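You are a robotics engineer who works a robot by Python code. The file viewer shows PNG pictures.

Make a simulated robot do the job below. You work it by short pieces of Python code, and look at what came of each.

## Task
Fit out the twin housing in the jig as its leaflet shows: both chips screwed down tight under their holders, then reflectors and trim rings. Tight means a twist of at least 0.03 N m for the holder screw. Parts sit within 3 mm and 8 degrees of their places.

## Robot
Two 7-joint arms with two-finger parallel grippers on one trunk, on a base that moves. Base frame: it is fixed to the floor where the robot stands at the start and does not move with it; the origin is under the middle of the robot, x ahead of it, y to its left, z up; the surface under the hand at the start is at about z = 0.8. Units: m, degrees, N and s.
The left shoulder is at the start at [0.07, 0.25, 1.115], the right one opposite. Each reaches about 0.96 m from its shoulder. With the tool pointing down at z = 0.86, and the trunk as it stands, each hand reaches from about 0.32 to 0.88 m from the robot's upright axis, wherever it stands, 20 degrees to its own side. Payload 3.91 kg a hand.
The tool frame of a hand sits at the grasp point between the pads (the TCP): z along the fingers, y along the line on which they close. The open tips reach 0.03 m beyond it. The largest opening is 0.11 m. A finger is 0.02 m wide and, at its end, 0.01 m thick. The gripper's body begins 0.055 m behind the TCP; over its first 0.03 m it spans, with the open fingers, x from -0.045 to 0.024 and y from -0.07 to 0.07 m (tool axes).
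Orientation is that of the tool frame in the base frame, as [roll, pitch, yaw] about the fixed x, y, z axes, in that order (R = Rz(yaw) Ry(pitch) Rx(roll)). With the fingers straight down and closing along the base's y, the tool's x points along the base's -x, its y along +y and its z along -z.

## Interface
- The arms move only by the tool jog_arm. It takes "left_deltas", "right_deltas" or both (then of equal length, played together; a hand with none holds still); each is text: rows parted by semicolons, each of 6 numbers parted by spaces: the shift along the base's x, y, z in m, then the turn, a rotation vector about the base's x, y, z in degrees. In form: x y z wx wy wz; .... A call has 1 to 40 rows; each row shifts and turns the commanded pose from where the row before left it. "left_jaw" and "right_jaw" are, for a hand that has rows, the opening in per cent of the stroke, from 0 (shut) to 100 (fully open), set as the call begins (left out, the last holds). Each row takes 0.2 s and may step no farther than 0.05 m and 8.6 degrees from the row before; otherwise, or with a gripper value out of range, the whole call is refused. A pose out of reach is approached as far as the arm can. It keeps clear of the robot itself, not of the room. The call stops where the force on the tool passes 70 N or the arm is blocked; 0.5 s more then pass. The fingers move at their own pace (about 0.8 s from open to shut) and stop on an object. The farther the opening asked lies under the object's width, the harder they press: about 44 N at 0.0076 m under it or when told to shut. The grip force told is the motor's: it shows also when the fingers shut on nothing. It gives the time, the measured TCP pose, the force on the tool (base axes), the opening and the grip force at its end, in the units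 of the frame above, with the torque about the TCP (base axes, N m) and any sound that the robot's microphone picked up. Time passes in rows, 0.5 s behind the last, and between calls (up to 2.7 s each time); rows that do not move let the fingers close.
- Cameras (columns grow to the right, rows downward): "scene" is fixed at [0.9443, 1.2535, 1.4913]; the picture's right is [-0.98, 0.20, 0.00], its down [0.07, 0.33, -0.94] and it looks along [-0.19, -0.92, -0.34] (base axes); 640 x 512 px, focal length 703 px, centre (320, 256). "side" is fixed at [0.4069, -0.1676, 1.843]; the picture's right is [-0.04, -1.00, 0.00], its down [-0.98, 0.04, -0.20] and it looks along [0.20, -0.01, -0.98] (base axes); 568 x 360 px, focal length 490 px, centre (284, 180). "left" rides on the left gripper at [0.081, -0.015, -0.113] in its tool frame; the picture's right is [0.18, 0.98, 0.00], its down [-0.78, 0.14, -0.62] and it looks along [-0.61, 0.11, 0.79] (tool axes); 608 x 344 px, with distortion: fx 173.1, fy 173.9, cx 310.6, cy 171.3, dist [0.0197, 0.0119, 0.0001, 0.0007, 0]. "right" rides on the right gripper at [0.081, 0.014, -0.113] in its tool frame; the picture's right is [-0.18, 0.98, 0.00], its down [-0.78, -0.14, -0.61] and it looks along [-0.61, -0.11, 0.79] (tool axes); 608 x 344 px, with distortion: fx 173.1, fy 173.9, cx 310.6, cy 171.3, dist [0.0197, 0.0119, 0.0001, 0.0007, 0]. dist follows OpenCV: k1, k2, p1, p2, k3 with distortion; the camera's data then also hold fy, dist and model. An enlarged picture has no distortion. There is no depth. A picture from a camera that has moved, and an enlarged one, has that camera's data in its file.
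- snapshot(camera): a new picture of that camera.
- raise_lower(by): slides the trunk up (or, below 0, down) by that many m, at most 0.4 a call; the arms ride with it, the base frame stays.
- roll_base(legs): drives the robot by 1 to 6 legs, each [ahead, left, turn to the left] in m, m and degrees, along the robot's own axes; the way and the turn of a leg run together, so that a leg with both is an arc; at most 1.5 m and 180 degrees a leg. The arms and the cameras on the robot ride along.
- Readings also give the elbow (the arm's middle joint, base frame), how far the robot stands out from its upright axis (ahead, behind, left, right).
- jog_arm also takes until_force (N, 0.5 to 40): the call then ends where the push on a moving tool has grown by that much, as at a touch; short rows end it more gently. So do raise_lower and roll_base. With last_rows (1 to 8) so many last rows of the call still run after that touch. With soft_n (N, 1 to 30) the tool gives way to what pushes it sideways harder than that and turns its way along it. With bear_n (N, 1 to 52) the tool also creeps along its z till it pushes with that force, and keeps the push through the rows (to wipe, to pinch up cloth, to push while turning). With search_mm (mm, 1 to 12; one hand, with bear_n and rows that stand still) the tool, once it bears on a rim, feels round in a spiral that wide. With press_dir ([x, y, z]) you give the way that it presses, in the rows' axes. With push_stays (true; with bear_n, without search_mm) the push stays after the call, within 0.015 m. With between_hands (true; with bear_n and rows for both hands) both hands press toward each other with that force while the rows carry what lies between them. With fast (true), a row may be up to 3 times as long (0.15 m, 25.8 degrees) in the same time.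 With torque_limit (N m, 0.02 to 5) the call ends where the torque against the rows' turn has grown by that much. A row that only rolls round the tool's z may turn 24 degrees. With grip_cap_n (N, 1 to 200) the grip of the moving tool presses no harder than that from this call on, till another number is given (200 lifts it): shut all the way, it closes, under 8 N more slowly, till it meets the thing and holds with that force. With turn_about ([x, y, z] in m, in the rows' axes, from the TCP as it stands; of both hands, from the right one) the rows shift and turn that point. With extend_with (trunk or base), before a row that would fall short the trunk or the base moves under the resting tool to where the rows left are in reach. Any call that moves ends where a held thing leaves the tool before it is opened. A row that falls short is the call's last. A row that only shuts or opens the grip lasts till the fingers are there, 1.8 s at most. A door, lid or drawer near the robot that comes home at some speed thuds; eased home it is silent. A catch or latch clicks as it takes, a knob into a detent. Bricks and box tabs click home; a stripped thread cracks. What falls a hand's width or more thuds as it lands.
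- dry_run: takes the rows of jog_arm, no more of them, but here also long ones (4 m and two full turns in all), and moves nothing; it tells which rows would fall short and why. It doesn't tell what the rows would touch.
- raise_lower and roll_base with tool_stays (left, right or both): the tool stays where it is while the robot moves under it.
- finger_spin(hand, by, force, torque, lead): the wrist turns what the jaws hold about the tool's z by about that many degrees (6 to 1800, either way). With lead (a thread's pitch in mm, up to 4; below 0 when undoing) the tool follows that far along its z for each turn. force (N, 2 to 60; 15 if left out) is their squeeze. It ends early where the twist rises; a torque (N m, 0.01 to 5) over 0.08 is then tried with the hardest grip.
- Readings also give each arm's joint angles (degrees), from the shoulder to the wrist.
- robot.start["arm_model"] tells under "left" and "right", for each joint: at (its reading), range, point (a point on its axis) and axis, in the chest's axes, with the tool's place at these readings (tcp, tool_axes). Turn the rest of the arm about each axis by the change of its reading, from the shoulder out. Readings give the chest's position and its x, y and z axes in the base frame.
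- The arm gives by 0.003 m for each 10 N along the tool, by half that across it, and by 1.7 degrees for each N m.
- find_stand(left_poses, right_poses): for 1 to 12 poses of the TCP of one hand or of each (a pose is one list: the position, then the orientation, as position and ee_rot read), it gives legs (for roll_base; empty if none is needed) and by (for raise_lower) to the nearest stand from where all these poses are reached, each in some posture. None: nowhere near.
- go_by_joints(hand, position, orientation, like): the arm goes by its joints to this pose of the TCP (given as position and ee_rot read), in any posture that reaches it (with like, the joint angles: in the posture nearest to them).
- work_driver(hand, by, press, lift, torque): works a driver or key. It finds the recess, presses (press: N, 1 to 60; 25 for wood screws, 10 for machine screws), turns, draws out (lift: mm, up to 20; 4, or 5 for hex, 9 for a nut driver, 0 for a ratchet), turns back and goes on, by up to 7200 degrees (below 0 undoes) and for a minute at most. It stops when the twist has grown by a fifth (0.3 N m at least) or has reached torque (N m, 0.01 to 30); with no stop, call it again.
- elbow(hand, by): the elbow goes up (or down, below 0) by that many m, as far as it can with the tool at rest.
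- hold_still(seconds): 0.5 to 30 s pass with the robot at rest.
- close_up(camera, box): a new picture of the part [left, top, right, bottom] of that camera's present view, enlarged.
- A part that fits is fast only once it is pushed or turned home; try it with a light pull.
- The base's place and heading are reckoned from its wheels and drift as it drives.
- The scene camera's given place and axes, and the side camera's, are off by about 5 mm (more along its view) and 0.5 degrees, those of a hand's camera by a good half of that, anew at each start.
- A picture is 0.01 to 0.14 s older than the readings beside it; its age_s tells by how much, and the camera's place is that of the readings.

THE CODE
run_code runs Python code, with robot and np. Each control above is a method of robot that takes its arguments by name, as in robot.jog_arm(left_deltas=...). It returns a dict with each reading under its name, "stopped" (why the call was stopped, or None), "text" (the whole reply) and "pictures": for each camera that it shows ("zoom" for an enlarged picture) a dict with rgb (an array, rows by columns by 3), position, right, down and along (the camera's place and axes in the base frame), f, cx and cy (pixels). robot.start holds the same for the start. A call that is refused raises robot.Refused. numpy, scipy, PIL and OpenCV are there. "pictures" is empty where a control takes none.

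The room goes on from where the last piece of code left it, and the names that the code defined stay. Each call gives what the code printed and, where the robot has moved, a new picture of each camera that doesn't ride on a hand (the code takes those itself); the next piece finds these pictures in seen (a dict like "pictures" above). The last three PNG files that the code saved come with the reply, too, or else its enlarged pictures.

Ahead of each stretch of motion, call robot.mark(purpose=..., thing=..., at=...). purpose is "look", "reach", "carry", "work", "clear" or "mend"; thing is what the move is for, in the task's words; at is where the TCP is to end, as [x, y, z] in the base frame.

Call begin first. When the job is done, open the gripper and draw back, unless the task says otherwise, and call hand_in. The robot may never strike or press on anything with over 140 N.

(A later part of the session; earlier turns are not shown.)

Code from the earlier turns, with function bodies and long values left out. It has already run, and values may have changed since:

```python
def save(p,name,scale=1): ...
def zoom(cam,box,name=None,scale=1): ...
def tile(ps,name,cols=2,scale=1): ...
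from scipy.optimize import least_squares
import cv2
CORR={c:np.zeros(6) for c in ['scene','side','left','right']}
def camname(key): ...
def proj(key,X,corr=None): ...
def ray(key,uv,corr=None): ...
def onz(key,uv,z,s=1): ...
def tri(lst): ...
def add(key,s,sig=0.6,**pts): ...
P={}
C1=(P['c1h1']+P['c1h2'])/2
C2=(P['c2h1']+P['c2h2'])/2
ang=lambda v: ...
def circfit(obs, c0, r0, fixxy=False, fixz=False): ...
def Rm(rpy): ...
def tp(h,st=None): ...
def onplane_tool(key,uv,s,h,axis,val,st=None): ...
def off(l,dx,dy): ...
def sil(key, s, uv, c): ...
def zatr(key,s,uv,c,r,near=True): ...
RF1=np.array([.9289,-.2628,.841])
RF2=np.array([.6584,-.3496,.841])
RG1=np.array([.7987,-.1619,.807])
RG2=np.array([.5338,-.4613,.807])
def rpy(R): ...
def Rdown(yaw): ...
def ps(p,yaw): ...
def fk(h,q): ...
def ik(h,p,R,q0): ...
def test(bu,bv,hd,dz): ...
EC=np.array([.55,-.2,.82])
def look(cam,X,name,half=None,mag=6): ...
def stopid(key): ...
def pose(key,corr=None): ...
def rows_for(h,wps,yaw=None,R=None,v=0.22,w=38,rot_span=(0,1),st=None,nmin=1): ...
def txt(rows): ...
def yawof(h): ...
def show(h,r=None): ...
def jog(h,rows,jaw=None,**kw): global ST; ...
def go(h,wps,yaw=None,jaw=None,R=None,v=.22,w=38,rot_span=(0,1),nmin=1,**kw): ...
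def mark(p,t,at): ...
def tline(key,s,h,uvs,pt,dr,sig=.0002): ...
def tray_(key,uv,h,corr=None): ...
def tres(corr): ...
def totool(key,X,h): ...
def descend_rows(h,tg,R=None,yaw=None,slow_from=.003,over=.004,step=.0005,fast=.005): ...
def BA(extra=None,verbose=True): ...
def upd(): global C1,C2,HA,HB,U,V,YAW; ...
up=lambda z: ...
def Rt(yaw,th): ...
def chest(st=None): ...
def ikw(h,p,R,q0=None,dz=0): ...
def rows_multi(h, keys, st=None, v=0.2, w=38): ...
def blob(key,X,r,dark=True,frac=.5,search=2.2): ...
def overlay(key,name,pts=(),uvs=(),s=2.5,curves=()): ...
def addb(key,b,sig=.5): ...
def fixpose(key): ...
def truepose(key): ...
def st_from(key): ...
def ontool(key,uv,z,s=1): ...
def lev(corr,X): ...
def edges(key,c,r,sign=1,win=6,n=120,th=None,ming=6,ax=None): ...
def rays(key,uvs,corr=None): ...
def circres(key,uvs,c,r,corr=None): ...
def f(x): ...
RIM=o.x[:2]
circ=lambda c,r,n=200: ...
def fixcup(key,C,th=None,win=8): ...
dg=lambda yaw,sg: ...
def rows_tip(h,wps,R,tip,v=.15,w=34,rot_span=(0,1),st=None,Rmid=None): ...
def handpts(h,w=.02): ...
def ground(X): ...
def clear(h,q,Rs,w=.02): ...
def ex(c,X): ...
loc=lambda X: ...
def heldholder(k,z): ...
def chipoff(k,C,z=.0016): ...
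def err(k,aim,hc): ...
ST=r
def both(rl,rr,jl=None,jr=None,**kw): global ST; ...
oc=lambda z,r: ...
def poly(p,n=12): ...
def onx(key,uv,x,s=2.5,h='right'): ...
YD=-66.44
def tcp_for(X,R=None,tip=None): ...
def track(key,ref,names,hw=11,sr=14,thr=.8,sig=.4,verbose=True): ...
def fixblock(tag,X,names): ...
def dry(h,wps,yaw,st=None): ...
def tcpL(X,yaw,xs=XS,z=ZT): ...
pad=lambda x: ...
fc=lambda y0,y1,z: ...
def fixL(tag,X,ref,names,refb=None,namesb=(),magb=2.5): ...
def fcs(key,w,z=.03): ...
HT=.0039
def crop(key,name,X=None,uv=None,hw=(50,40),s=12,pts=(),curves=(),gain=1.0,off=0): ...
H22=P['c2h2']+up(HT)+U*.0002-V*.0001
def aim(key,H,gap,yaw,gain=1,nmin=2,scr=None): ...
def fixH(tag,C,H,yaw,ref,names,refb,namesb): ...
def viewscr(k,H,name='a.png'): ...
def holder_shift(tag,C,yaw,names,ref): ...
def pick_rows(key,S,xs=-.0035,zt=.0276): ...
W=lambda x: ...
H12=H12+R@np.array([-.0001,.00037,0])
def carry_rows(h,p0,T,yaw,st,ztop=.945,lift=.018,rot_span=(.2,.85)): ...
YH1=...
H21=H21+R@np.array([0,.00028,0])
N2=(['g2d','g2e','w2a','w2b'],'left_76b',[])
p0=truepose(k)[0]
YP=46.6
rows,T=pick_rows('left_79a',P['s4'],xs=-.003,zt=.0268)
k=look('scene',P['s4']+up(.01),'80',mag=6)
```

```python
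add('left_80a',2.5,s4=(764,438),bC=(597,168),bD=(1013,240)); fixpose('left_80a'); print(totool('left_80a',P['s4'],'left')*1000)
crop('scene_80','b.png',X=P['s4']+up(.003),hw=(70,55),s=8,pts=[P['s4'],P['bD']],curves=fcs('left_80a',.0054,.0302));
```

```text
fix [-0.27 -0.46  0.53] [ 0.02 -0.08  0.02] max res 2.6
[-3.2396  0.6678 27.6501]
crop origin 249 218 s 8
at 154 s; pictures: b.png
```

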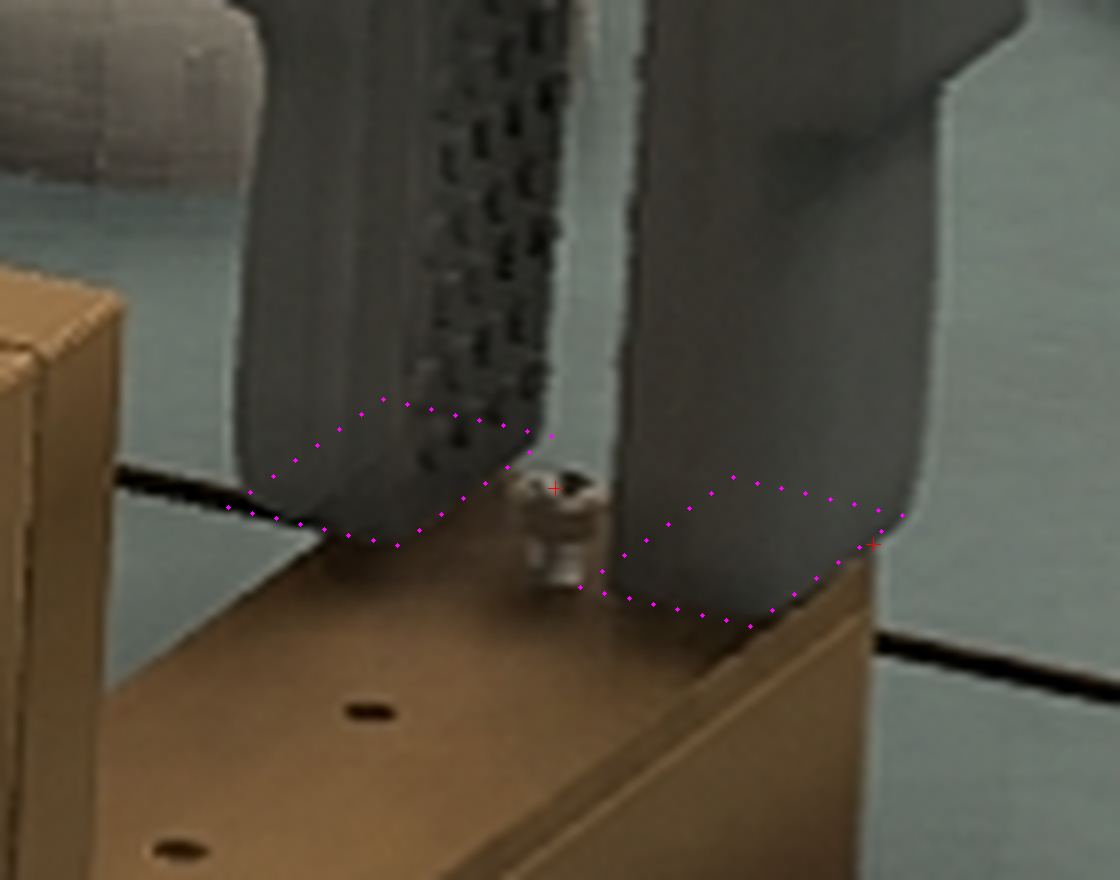

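```python
r=jog('left',np.array([[0,0,-.001,0,0,0]]))
r=jog('left',np.array([[0]*6]*2),jaw=0,grip_cap_n=13)
P['bC0']=onz('left_80a',(614,32),.799,2.5); P['bD00']=onz('left_80a',(991,97),.799,2.5); add('left_80a',2.5,bC0=(614,32),bD00=(991,97))
k=look('left',P['s4']+up(-.008),'81a',mag=5); track(k,'left_80a',['bC0','bD00'],hw=9,sr=12); k2=look('left',P['s4'],'81b',mag=2.5); track(k2,'left_79b',['db4'],hw=10,sr=10,sig=1); fixpose(k)
sp=totool(k,P['s4'],'left'); print(sp*1000)
crop(k,'a.png',X=P['s4'],hw=(50,42),s=10,gain=1.5,pts=[P['s4']])
if .0047<=r['left_grip_width']<=.0056 and abs(sp[2]-.0267)<.0012:
    SCR=np.array([sp[0]+.0005,.0002,sp[2]+.0066])
    H11=P['c1h1']+up(HT)
    p0=truepose(k)[0]; T=H11+up(.0045)-Rdown(YH1)@SCR
    mark('carry','holder screw',T-up(.006))
    rows=np.r_[[[0,0,.002,0,0,0],[0,0,.005,0,0,0]],carry_rows('left',p0+up(.007),T,YH1,{'left_position':p0+up(.007),'left_ee_rot':st_from(k)['left_ee_rot']},rot_span=(.04,.9))]
    d=robot.dry_run(left_deltas=txt(rows))['text']; print(len(rows),d[:300]); print((p0+np.cumsum(rows[:,:3],0)).round(3))
    if d.startswith('every'):
        r=jog('left',rows)
        k=look('left',H11,'82a',mag=6); k2=look('left',H11,'82b',mag=2)
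        fixcup(k2,C1,th=YH1+np.arange(60,301,4),win=10)
        overlay(k,'b.png',[H11,H12+up(.004),P['g1a'],P['g1b'],P['c1s1'],P['c1s2']])
        print(((totool(k,H11,'left')-SCR)*1000).round(2)); viewscr(k,H11,'c.png')
```

```text
left t 154.9 p [0.3219, -0.3765, 0.8508] rot [-179.7, 0.3, -133.6] yaw 46.4 F [-1.3, -0.1, 0.7] M [0.03, -0.01, -0.02] w 0.0108 0.0 q [80.9, -16.2, -92.1, 77.0, -99.1, 88.6, 3.4] stopped: None []
left t 156.1 p [0.3209, -0.3765, 0.851] rot [-179.8, 0.0, -133.6] yaw 46.4 F [-1.0, 0.6, -0.2] M [0.03, 0.03, 0.03] w 0.005 15.3 q [80.9, -16.1, -92.0, 77.2, -99.1, 88.4, 3.4] stopped: None []
left_81a {'bC0': (0.98, [-0.6, 7.2]), 'bD00': (0.98, [-0.1, 6.9])}
left_81b {'db4': (0.98, [1.2, 4.2])}
fix [ 0.11 -1.18 -0.23] [ 0.06 -0.03  0.04] max res 0.9
[-3.4127  0.52   27.157 ]
crop origin 254 160 s 10
18 every row is in reach
[[ 0.32  -0.376  0.853]
 [ 0.32  -0.376  0.858]
 [ 0.32  -0.376  0.873]
 [ 0.321 -0.376  0.894]
 [ 0.326 -0.372  0.92 ]
 [ 0.341 -0.359  0.938]
 [ 0.362 -0.342  0.943]
 [ 0.39  -0.319  0.947]
 [ 0.422 -0.293  0.949]
 [ 0.453 -0.267  0.95 ]
 [ 0.484 -0.242  0.949]
 [ 0.516 -0.216  0.948]
 [ 0.545 -0.192  0.944]
 [ 0.568 -0.173  0.94 ]
 [ 0.585 -0.16   0.93 ]
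 [ 0.594 -0.152  0.905]
 [ 0.594 -0.152  0.885]
 [ 0.594 -0.152  0.869]]
left t 160.1 p [0.5939, -0.152, 0.8679] rot [-179.8, 0.2, -133.7] yaw 46.3 F [0.3, -1.4, 0.6] M [-0.02, -0.01, 0.01] w 0.005 15.4 q [79.5, 34.5, -86.3, 115.5, -99.3, 91.7, -9.5] stopped: None []
fixcup [-0.37 -1.08  0.  ] [ 0.01 -0.01  0.  ] 60 0.09 C in tool [12.57 -0.32 41.2 ] [-179.71    0.23 -133.6 ]
[-0.03 -0.5   3.65]
crop origin 277 147 s 10
crop origin 277 147 s 10
at 160 s; pictures: scene, side, a.png, b.png, c.png
```

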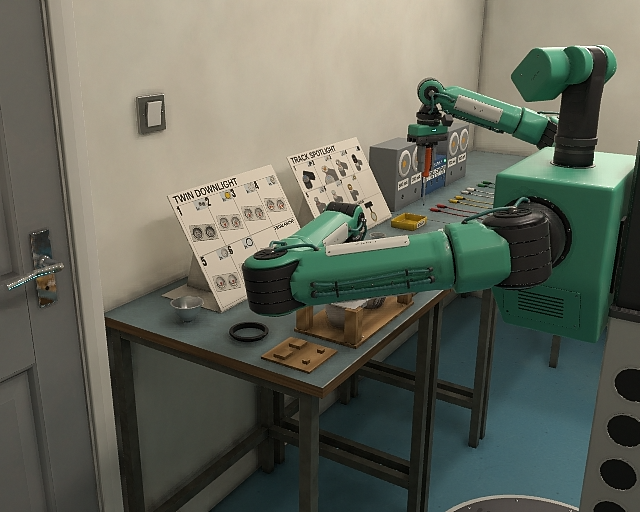

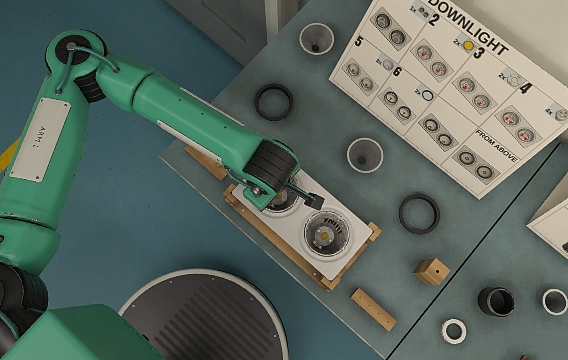

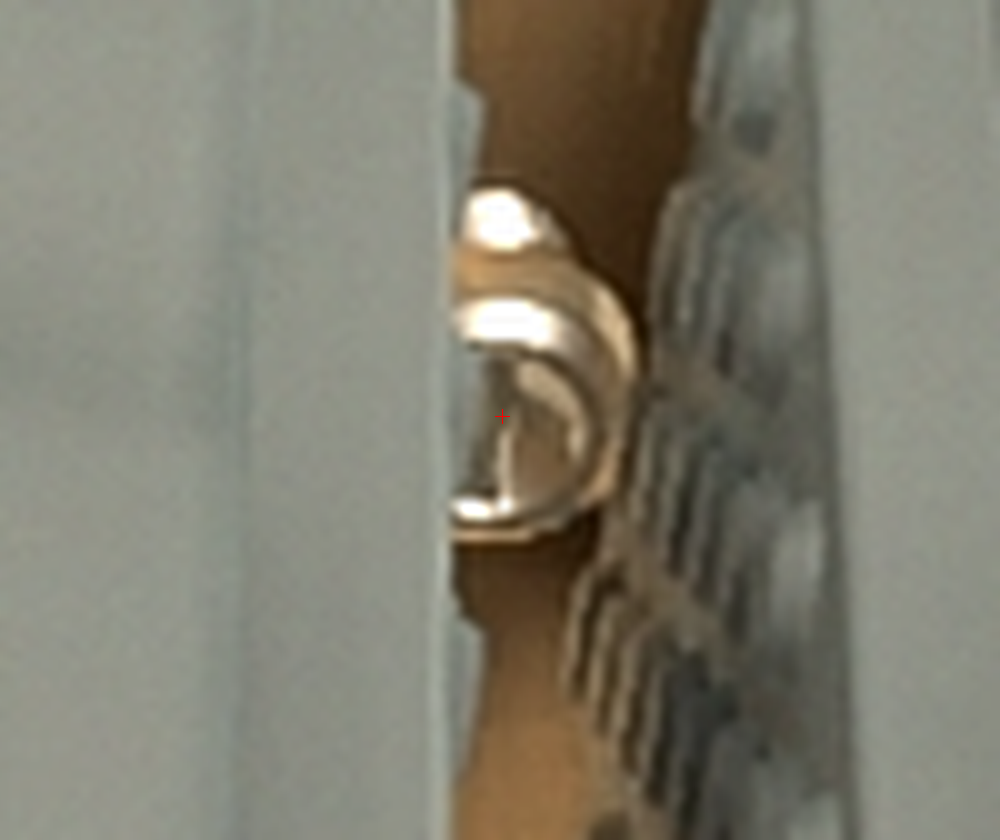

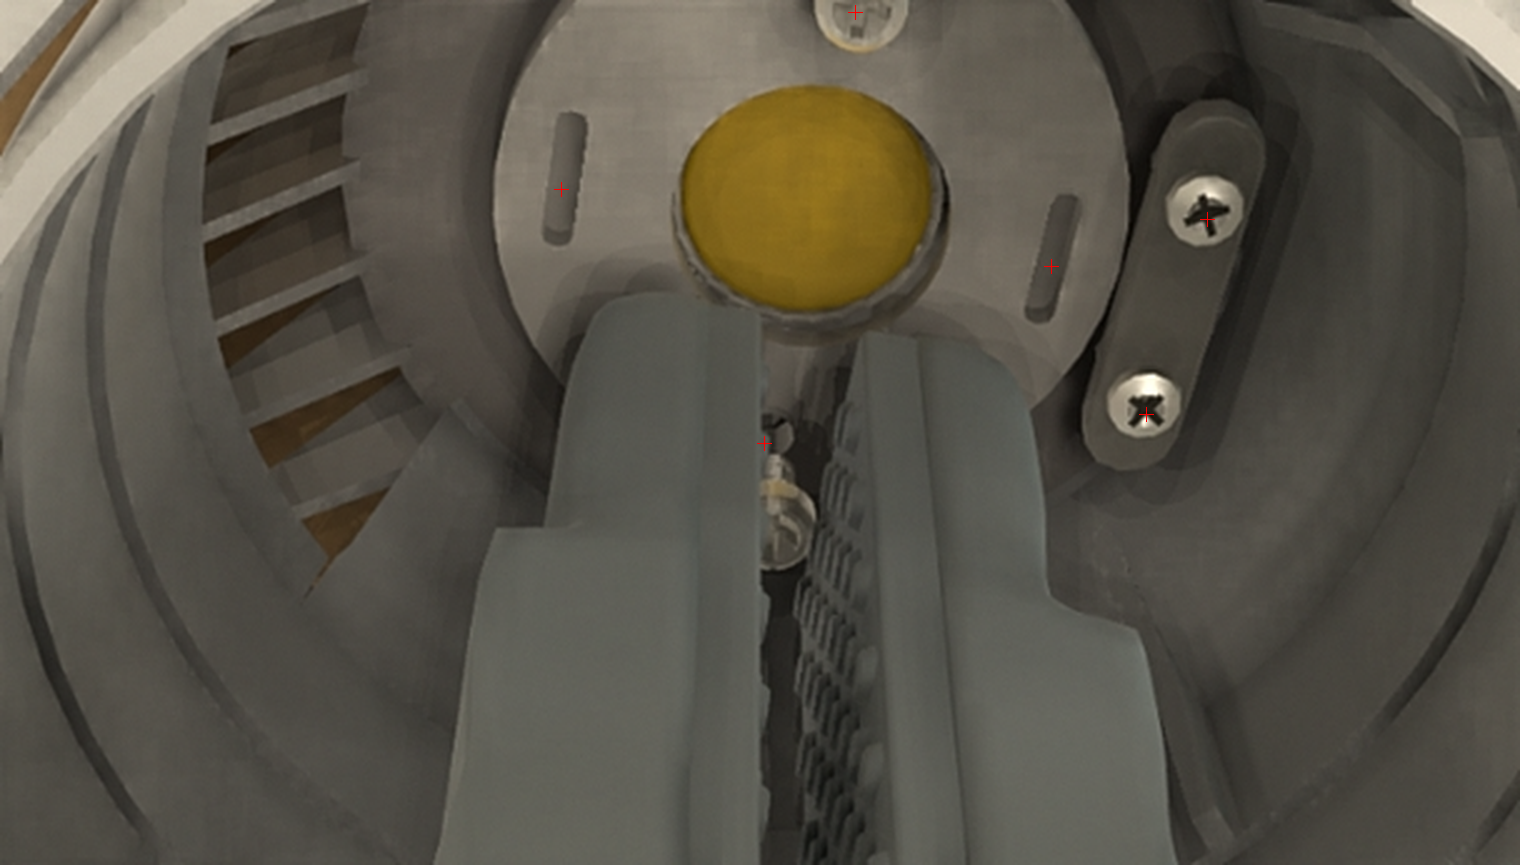

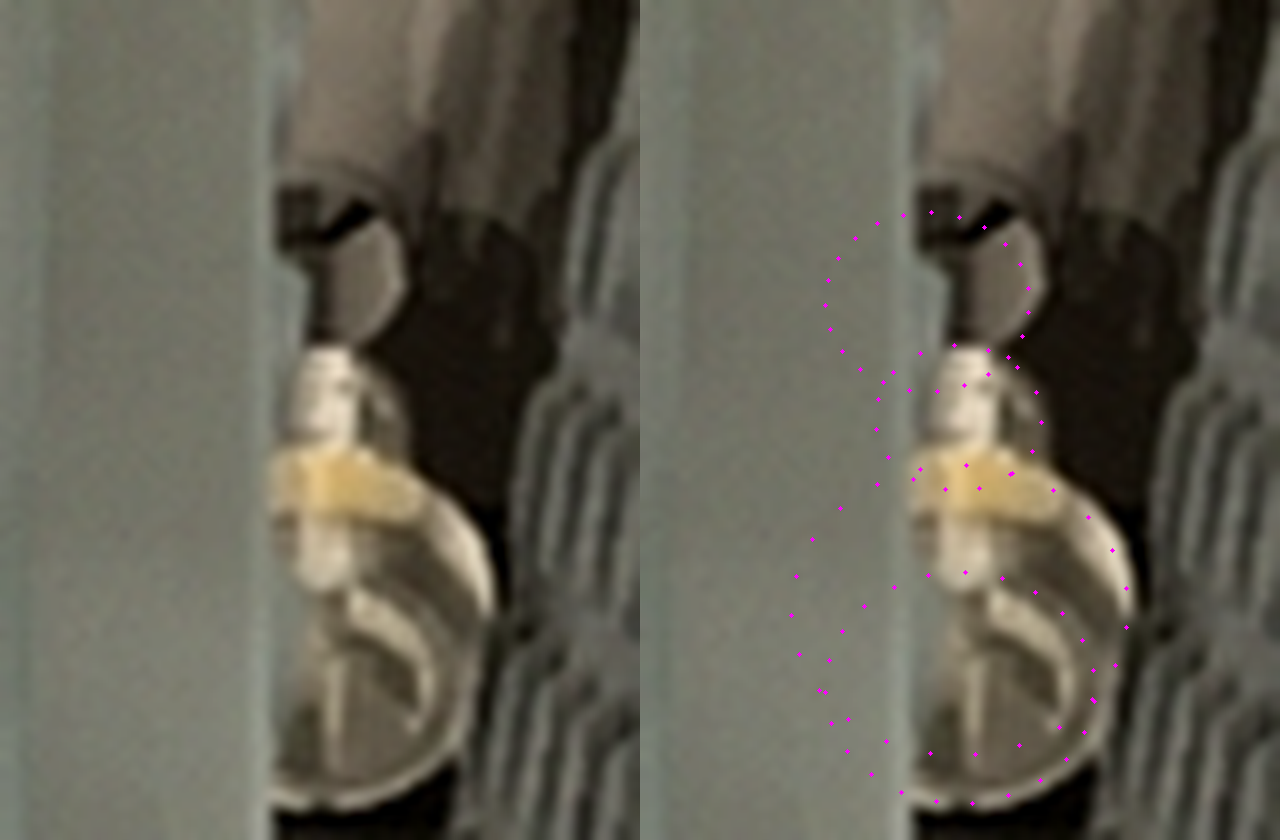

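```python
for n,uv in dict(g1d=(565,178),g1e=(1053,258)).items():
    P[n]=onz('left_82a',uv,H11[2],2.5); add('left_82a',2.5,**{n:uv})
for n,uv in dict(w1a=(1206,213),w1b=(1145,407)).items():
    P[n]=onz('left_82a',uv,P['c2s1'][2],2.5); add('left_82a',2.5,**{n:uv})
p,R=truepose('left_82a'); H11=H11+R@np.array([.0005,.00034,0]); SCR[1]+=.00014
e=R@np.array([.0004,-.0003,0])
rows=np.array([np.r_[e[:2],-.0012,0,0,0]]+[[0,0,-z,0,0,0] for z in (.0012,.001,.0008,.0008,.0007,.0007)])
r=jog('left',rows,until_force=2.5)
N3=(['g1d','g1e','w1a','w1b'],'left_82b',[])
k=fixH('83',C1,H11,YH1,'left_82a',*N3); viewscr(k,H11)
```

```text
left t 161.7 p [0.5946, -0.1519, 0.861] rot [-179.8, 0.3, -133.7] yaw 46.3 F [0.6, 0.2, 0.8] M [-0.01, -0.01, -0.02] w 0.005 15.0 q [78.9, 34.5, -86.7, 115.3, -100.0, 91.3, -9.7] stopped: None []
left_83a {'g1d': (0.98, [-2.8, 5.0]), 'g1e': (0.97, [-1.7, -1.3]), 'w1a': (0.97, [-3.7, 5.3]), 'w1b': (0.99, [-3.1, 5.1])}
left_83b {}
fixcup [ 0.57 -0.67 -0.34] [ 0.   -0.04 -0.05] 59 0.12 C in tool [12.79  0.15 34.76] [-179.77    0.33 -133.39]
H in tool [-2.22  0.45 30.99] H-scr [ 0.69  0.11 -2.77]
crop origin 269 129 s 10
crop origin 269 129 s 10
at 162 s; pictures: scene, side, a.png
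```

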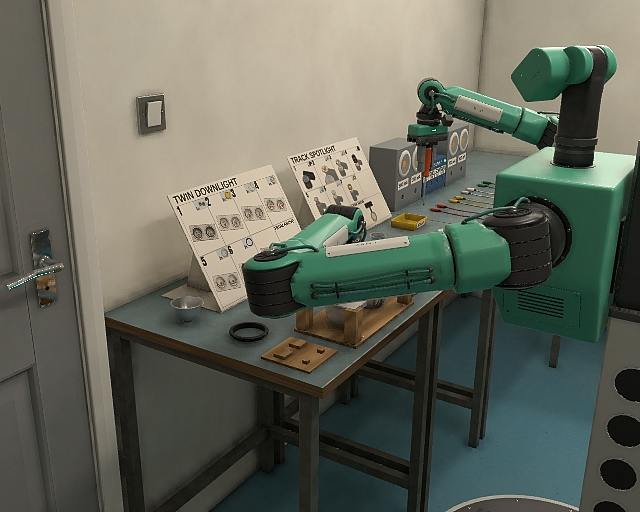

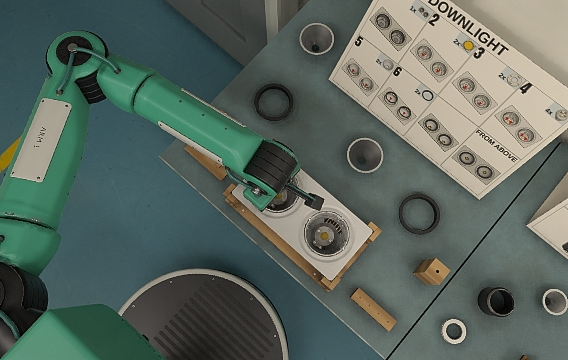

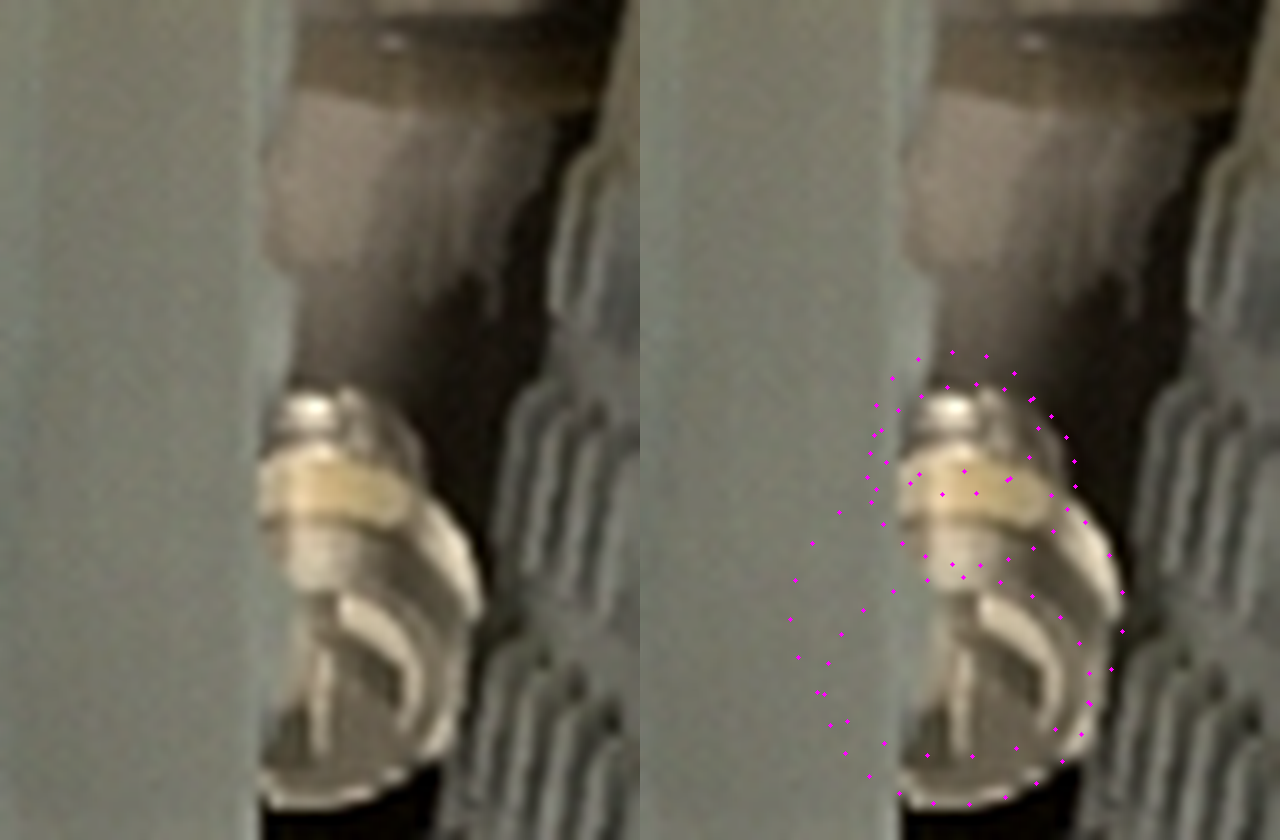

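```python
mark('clear','holder screw',tp('left')[0]+up(.07))
r=jog('left',np.array([[0,0,0,0,0,0],[0,0,.001,0,0,0]]),jaw=.0095)
k=fixH('84',C1,H11,YH1,'left_82a',*N3)
a=crop(k,None,X=H11,hw=(50,42),s=7,gain=1.5,off=10,curves=[circ(H11+up(.0039),.0024,24)])
k=look('side',C2,'84c2',mag=6); b=crop(k,None,X=C2,hw=(70,59),s=5,pts=[H21+up(.004),H22+up(.004)])
tile([a,b],'a.png')
Ee=CORR['E']; Re=cv2.Rodrigues(Ee[3:].copy())[0]
est={n:EC+Re@(np.array(v)-EC)+Ee[:3]+up(.003) for n,v in dict(RF1=RF1,RF2=RF2,RG1=RG1,RG2=RG2).items()}
ims=[];ims2=[]
for n,X in est.items():
    rr_=.0382 if n[1]=='F' else .0438
    k=look('side',X,'84'+n,mag=6); ims.append(overlay(k,None,[X],curves=[circ(X,rr_,60)],s=1.3))
    k=look('scene',X,'84'+n,mag=6); ims2.append(overlay(k,None,[X],curves=[circ(X,rr_,60)],s=1.1))
tile(ims,'b.png'); tile(ims2,'c.png'); print(est)
```

```text
left t 163.2 p [0.5947, -0.153, 0.8637] rot [-179.8, 0.3, -133.7] yaw 46.3 F [-0.7, 0.3, 0.2] M [0.04, 0.03, 0.02] w 0.0095 0.1 q [79.1, 34.5, -86.6, 115.3, -99.8, 91.4, -9.7] stopped: None []
left_84a {'g1d': (0.97, [8.1, 10.1]), 'g1e': (0.96, [6.4, 10.3]), 'w1a': (0.96, [6.0, 11.5]), 'w1b': (0.95, [6.0, 10.5])}
left_84b {}
fixcup [-0.82 -1.47 -1.19] [-0.06 -0.07 -0.18] 60 0.1 C in tool [13.    0.26 36.16] [-179.8     0.35 -133.38]
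H in tool [-2.02  0.57 32.39] H-scr [ 0.89  0.23 -1.36]
crop origin 262 141 s 7
crop origin 214 123 s 5
{'RF1': array([ 0.9329, -0.2577,  0.8446]), 'RF2': array([ 0.6631, -0.3465,  0.8446]), 'RG1': array([ 0.802 , -0.1578,  0.8106]), 'RG2': array([ 0.5393, -0.4591,  0.8107])}
at 163 s; pictures: scene, side, a.png, b.png, c.png
```

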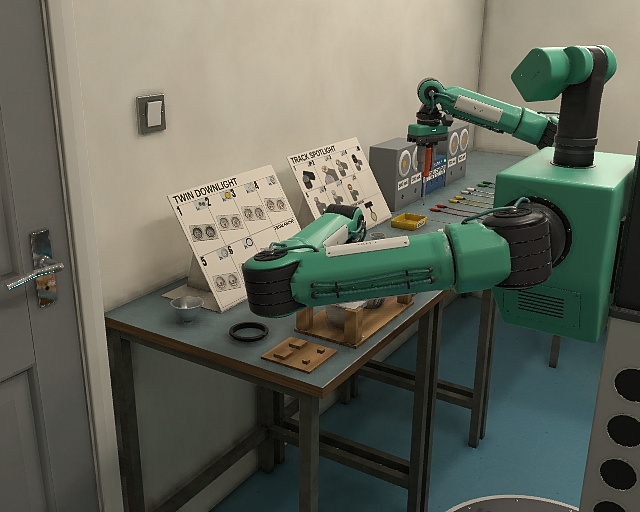

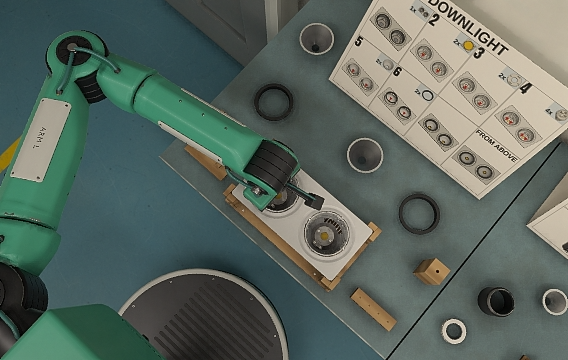

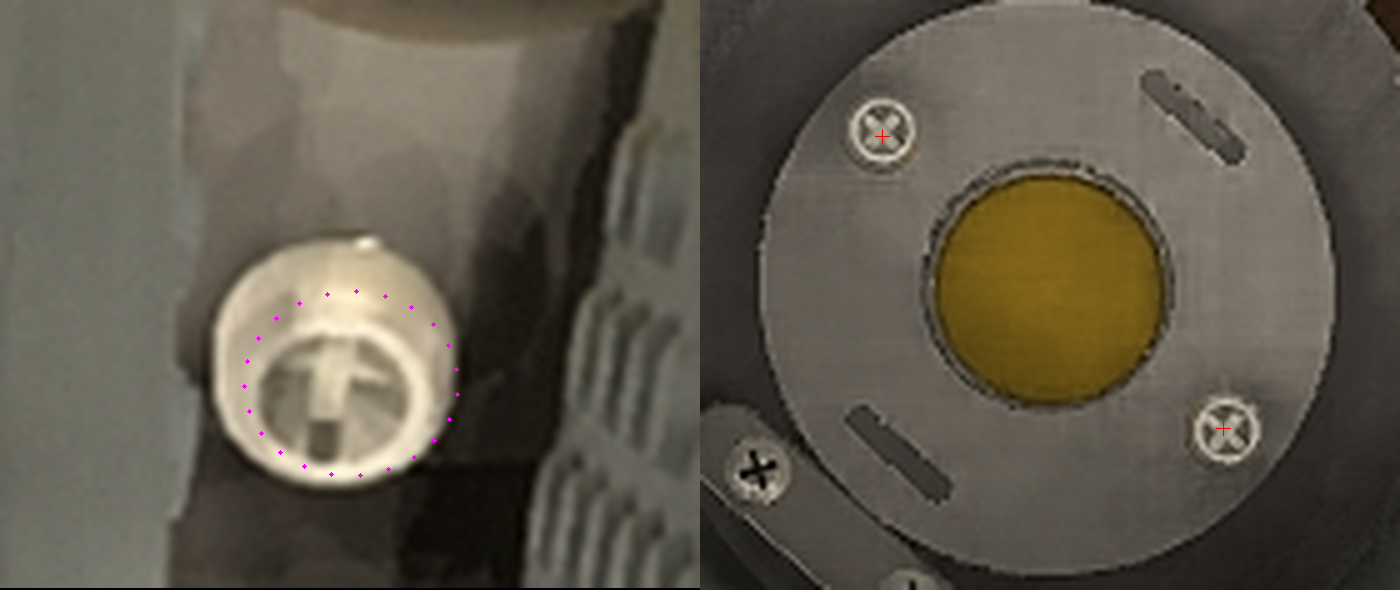

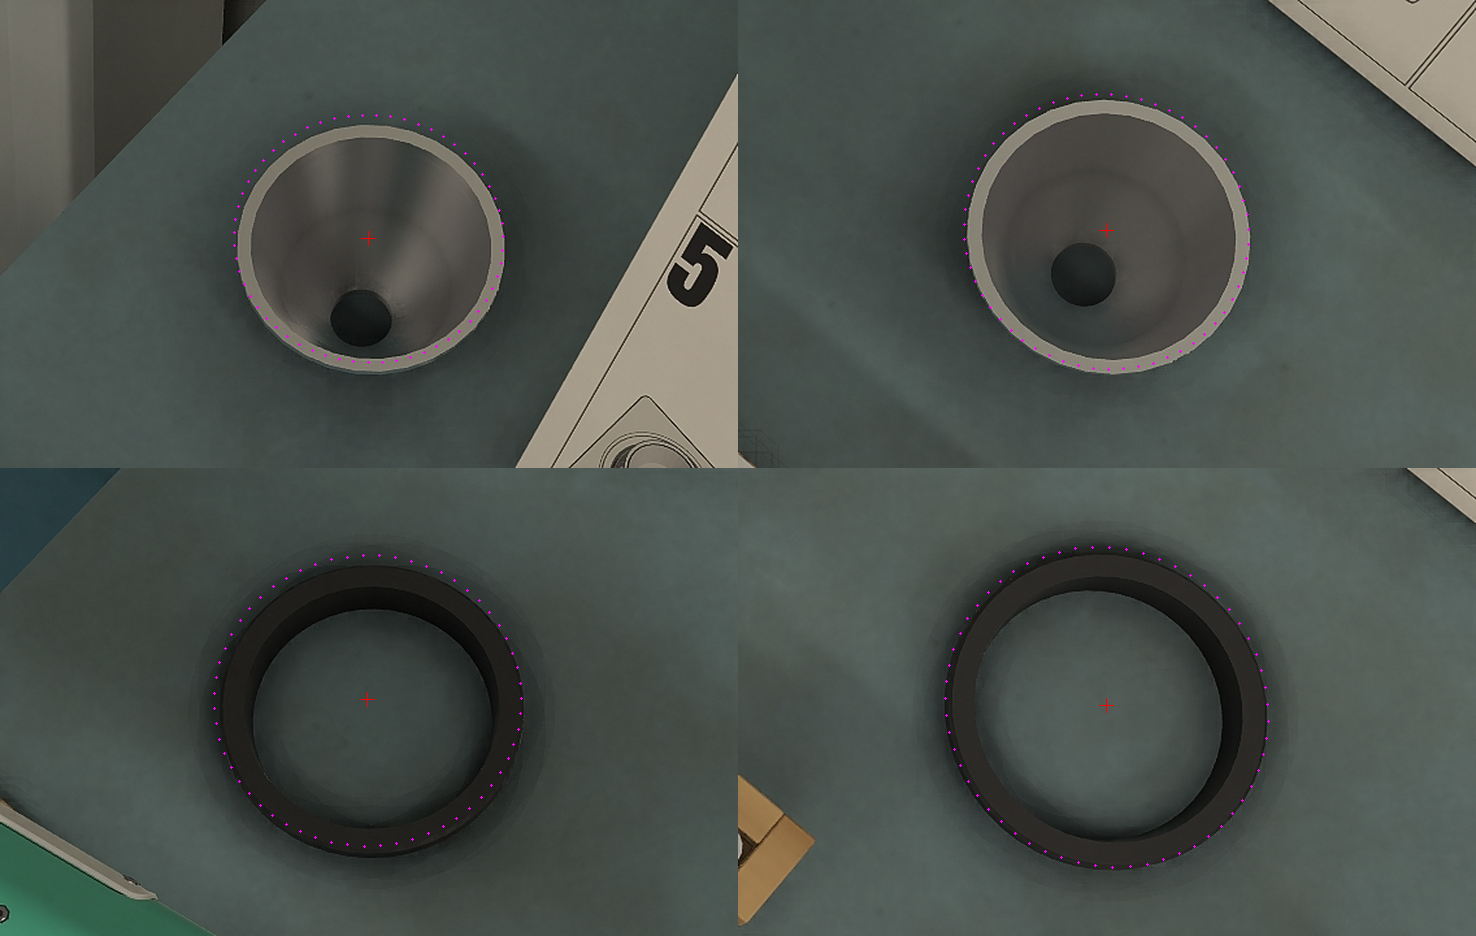

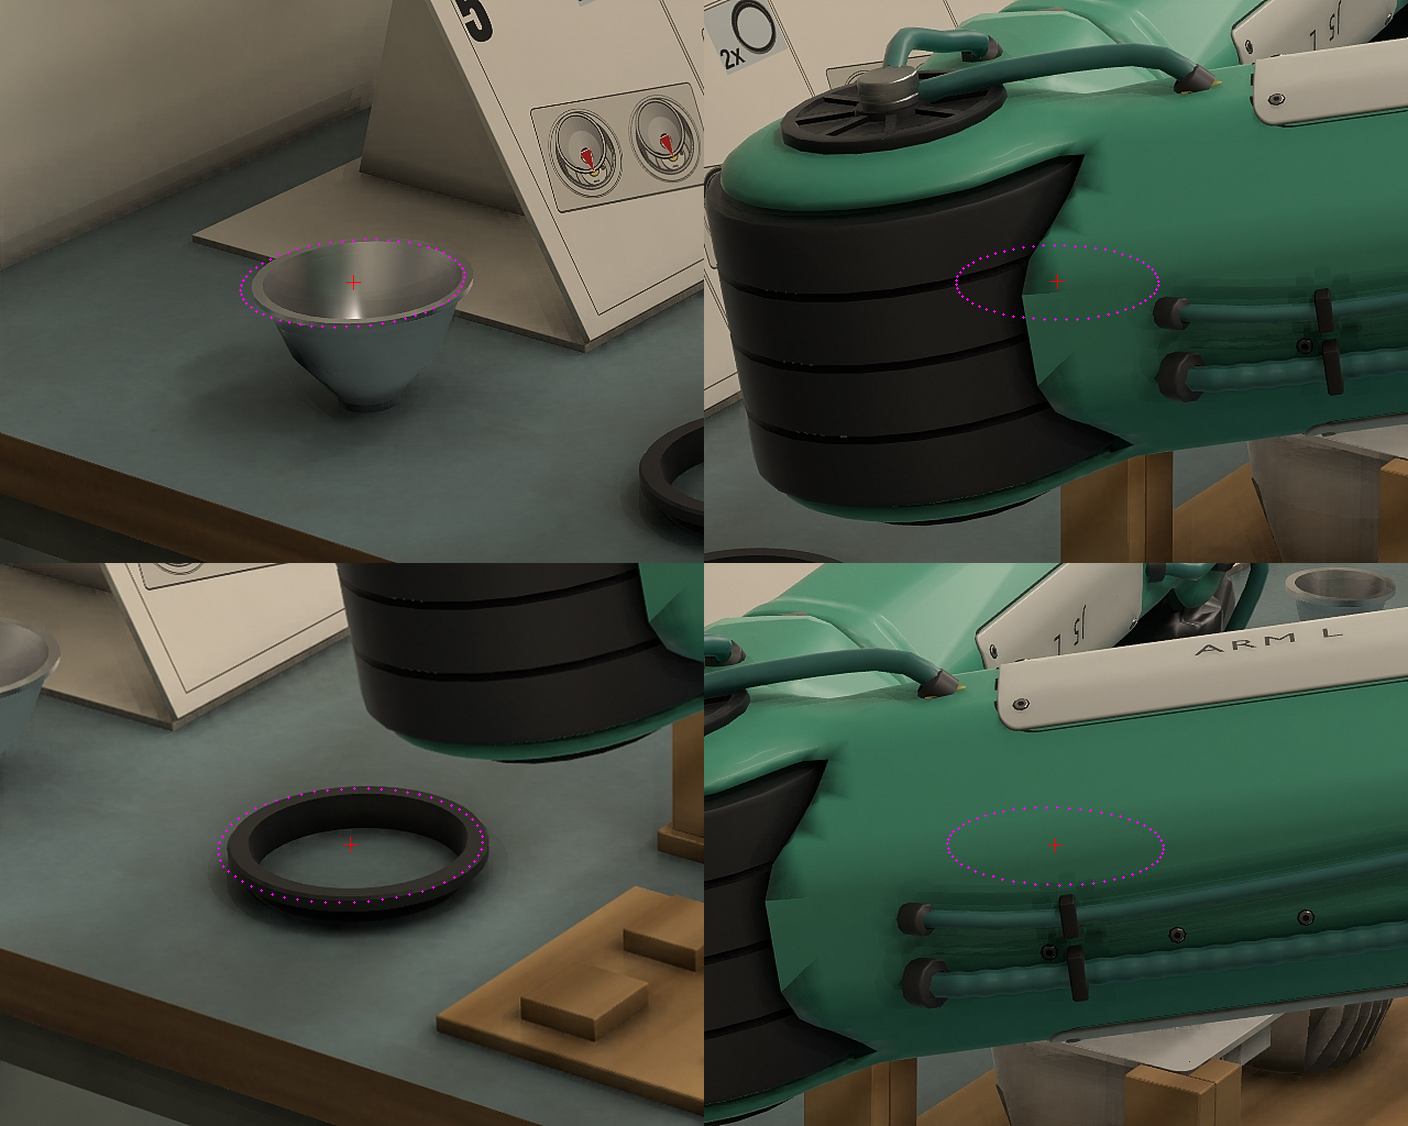

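```python
def fitc(keys,X,r,sign,zfix=True,win=9,th=None,free_r=False):
    X=np.array(X,float)
    for it in range(3):
        Es=[(k,edges(k,X,r,sign=sign,win=win if it==0 else 3,th=th,ming=2)) for k in keys]
        def f(x): 
            c=np.r_[x[:2],X[2] if zfix else x[2]]
            return np.concatenate([circres(k,E,c,x[3] if free_r else r) for k,E in Es]+[[(x[2]-X[2])*100,(x[3]-r)*100]])
        o=least_squares(f,np.r_[X,r],x_scale=.001,loss='soft_l1',f_scale=.5); X=np.r_[o.x[:2],X[2] if zfix else o.x[2]]
        if free_r: r=o.x[3]
    print((X*1000).round(1),round(r*1000,2),[len(E) for _,E in Es],np.median(np.abs(o.fun)).round(2)); return X
RF1n=fitc(['side_84RF1'],est['RF1']+[-.003,0,.0008],.0382,-1,free_r=True)
RF2n=fitc(['side_84RF2'],est['RF2']+[-.001,0,.0008],.0382,-1,free_r=True)
RG1n=fitc(['side_84RG1'],est['RG1']+[-.003,-.001,0],.0438,1,free_r=True)
RG2n=fitc(['side_84RG2'],est['RG2']+[-.001,0,0],.0438,1,free_r=True)
p0=truepose('left_84a')[0]; TL_=RF1n+up(.0312+.022)
rl=np.r_[[[0,0,.004,0,0,0]],rows_for('left',[p0+up(.03),np.r_[p0[:2],.925]+(TL_-p0)*[.02,.02,0],np.r_[(p0+(TL_-p0)*.15)[:2],.95],np.r_[(p0+(TL_-p0)*.6)[:2],.945],np.r_[(p0+(TL_-p0)*.95)[:2],.92],TL_],yaw=YH1,st={'left_position':p0+up(.004),'left_ee_rot':st_from('left_84a')['left_ee_rot']})]
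q=p0+np.cumsum(rl[:,:3],0); print(q.round(3)); print(clear('left',q,[Rdown(YH1)]*len(q),.01)); print(clear('left',[RF1n+up(.028)],[Rdown(YH1)],.092))
SH={'22':H22+up(.004),'21':H21+up(.004),'12':H12+up(.004),'11':H11+up(.004)}
T=tcp_for(SH['22']+up(.008)); pr=tp('right')[0]
rr=rows_for('right',[np.r_[(pr+(T-pr)*.5)[:2],1.07],np.r_[(pr+(T-pr)*.93)[:2],1.048],T+up(.035),T],yaw=YD)
rr=np.r_[np.zeros((2,6)),rr]; print((pr+np.cumsum(rr[:,:3],0)).round(3))
n=max(len(rl),len(rr)); pad=lambda x:np.r_[x,np.zeros((n-len(x),6))]
print(robot.dry_run(left_deltas=txt(pad(rl)),right_deltas=txt(pad(rr)))['text'][:400])
```

```text
[ 929.6 -258.2  845.4] 37.92 [120] 0.13
[ 661.4 -346.9  845.4] 37.92 [120] 0.15
[ 798.8 -158.8  810.6] 43.93 [115] 0.5
[ 538.3 -458.7  810.7] 43.81 [114] 0.38
[[ 0.594 -0.151  0.867]
 [ 0.594 -0.151  0.884]
 [ 0.596 -0.152  0.91 ]
 [ 0.609 -0.156  0.935]
 [ 0.643 -0.167  0.95 ]
 [ 0.679 -0.178  0.95 ]
 [ 0.719 -0.191  0.949]
 [ 0.76  -0.204  0.947]
 [ 0.8   -0.217  0.945]
 [ 0.839 -0.229  0.941]
 [ 0.875 -0.241  0.934]
 [ 0.902 -0.249  0.925]
 [ 0.92  -0.255  0.914]
 [ 0.93  -0.258  0.899]]
[(-48, (-10, -15, 30)), (-30, (-10, -15, 30)), (-5, (-10, -15, 30)), (20, (-10, -15, 30)), (35, (-10, -15, 30)), (35, (-10, 5, 30)), (119, (24, 70, -55)), (118, (-10, -15, 30)), (103, (-10, 5, 30)), (112, (-10, -15, 30)), (58, (-10, -15, 30)), (49, (-10, -15, 30)), (38, (-10, -15, 30)), (23, (-10, -15, 30))]
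[(36, (104, -37, -100))]
[[ 0.247 -0.607  1.081]
 [ 0.247 -0.607  1.081]
 [ 0.256 -0.594  1.081]
 [ 0.269 -0.575  1.08 ]
 [ 0.286 -0.552  1.079]
 [ 0.304 -0.526  1.077]
 [ 0.325 -0.496  1.075]
 [ 0.347 -0.464  1.073]
 [ 0.37  -0.432  1.07 ]
 [ 0.395 -0.397  1.067]
 [ 0.42  -0.361  1.063]
 [ 0.442 -0.329  1.059]
 [ 0.461 -0.302  1.052]
 [ 0.476 -0.28   1.041]
 [ 0.486 -0.266  1.016]
 [ 0.487 -0.266  0.994]
 [ 0.487 -0.266  0.977]]
every row is in reach
at 163 s; pictures: scene, side
```

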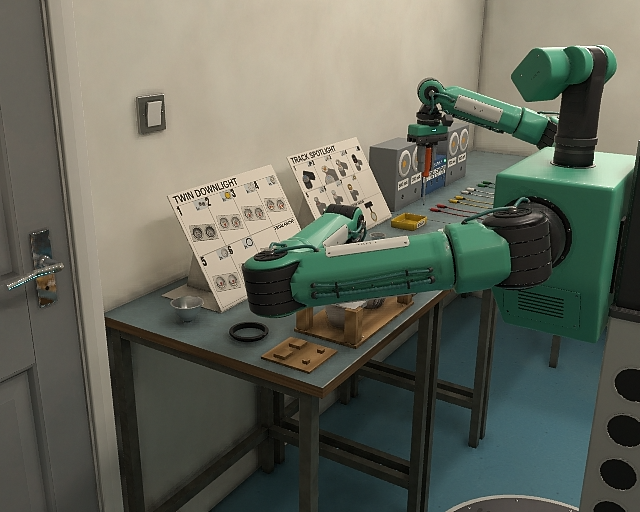

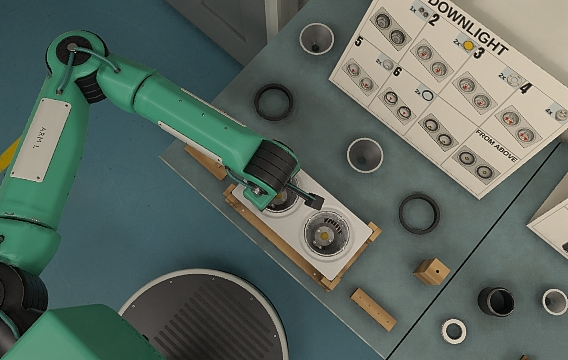

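```python
YR=36.6
rl=np.r_[[[0,0,.004,0,0,0]],rows_for('left',[p0+up(.03),np.r_[p0[:2],.925]+(TL_-p0)*[.02,.02,0],np.r_[(p0+(TL_-p0)*.15)[:2],.95],np.r_[(p0+(TL_-p0)*.6)[:2],.945],np.r_[(p0+(TL_-p0)*.95)[:2],.92],TL_],yaw=YR,rot_span=(.25,.9),st={'left_position':p0+up(.004),'left_ee_rot':st_from('left_84a')['left_ee_rot']})]
mark('reach','holder screw',T)
r=both(rl,rr)
k=look('right',SH['22'],'85a',mag=6); k2=look('right',SH['22'],'85b',mag=2.5)
fixcup(k2,C2,th=YD+np.arange(0,360,4),win=10)
overlay(k,'a.png',[SH['22'],SH['21'],P['c2s1'],P['c2s2']]); overlay(k2,'b.png',[SH['22'],SH['21'],P['c2s1'],P['c2s2']],curves=[circ(C2+up(RIM[0]),RIM[1])])
print(totool(k,SH['22'],'right')*1000)
k=look('side',C1,'85c1',mag=6); crop(k,'c.png',X=C1,hw=(70,59),s=6,pts=[SH['11'],SH['12']]);
```

```text
left t 167.6 p [0.9286, -0.2596, 0.8994] rot [179.8, 0.0, -143.6] yaw 36.4 F [0.2, 0.4, -0.2] M [0.0, 0.02, 0.0] w 0.0095 0.0 q [85.8, 20.4, -83.0, 42.6, -96.7, 90.8, -78.1] stopped: None []
right t 167.6 p [0.4857, -0.2647, 0.9767] rot [179.9, -0.2, 113.4] yaw -66.6 F [0.8, 0.9, -0.5] M [0.01, 0.04, 0.01] w 0.0247 43.8 q [98.5, 28.7, -91.1, 112.8, -82.2, 89.6, -72.9] stopped: None []
fixcup [-0.68 -2.18  5.41] [ 0.   -0.04 -0.02] 59 0.52 C in tool [  6.93  15.22 144.4 ] [179.91  -0.08 113.49]
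[  1.0404   1.4741 136.8247]
crop origin 215 124 s 6
at 168 s; pictures: scene, side, a.png, b.png, c.png
```

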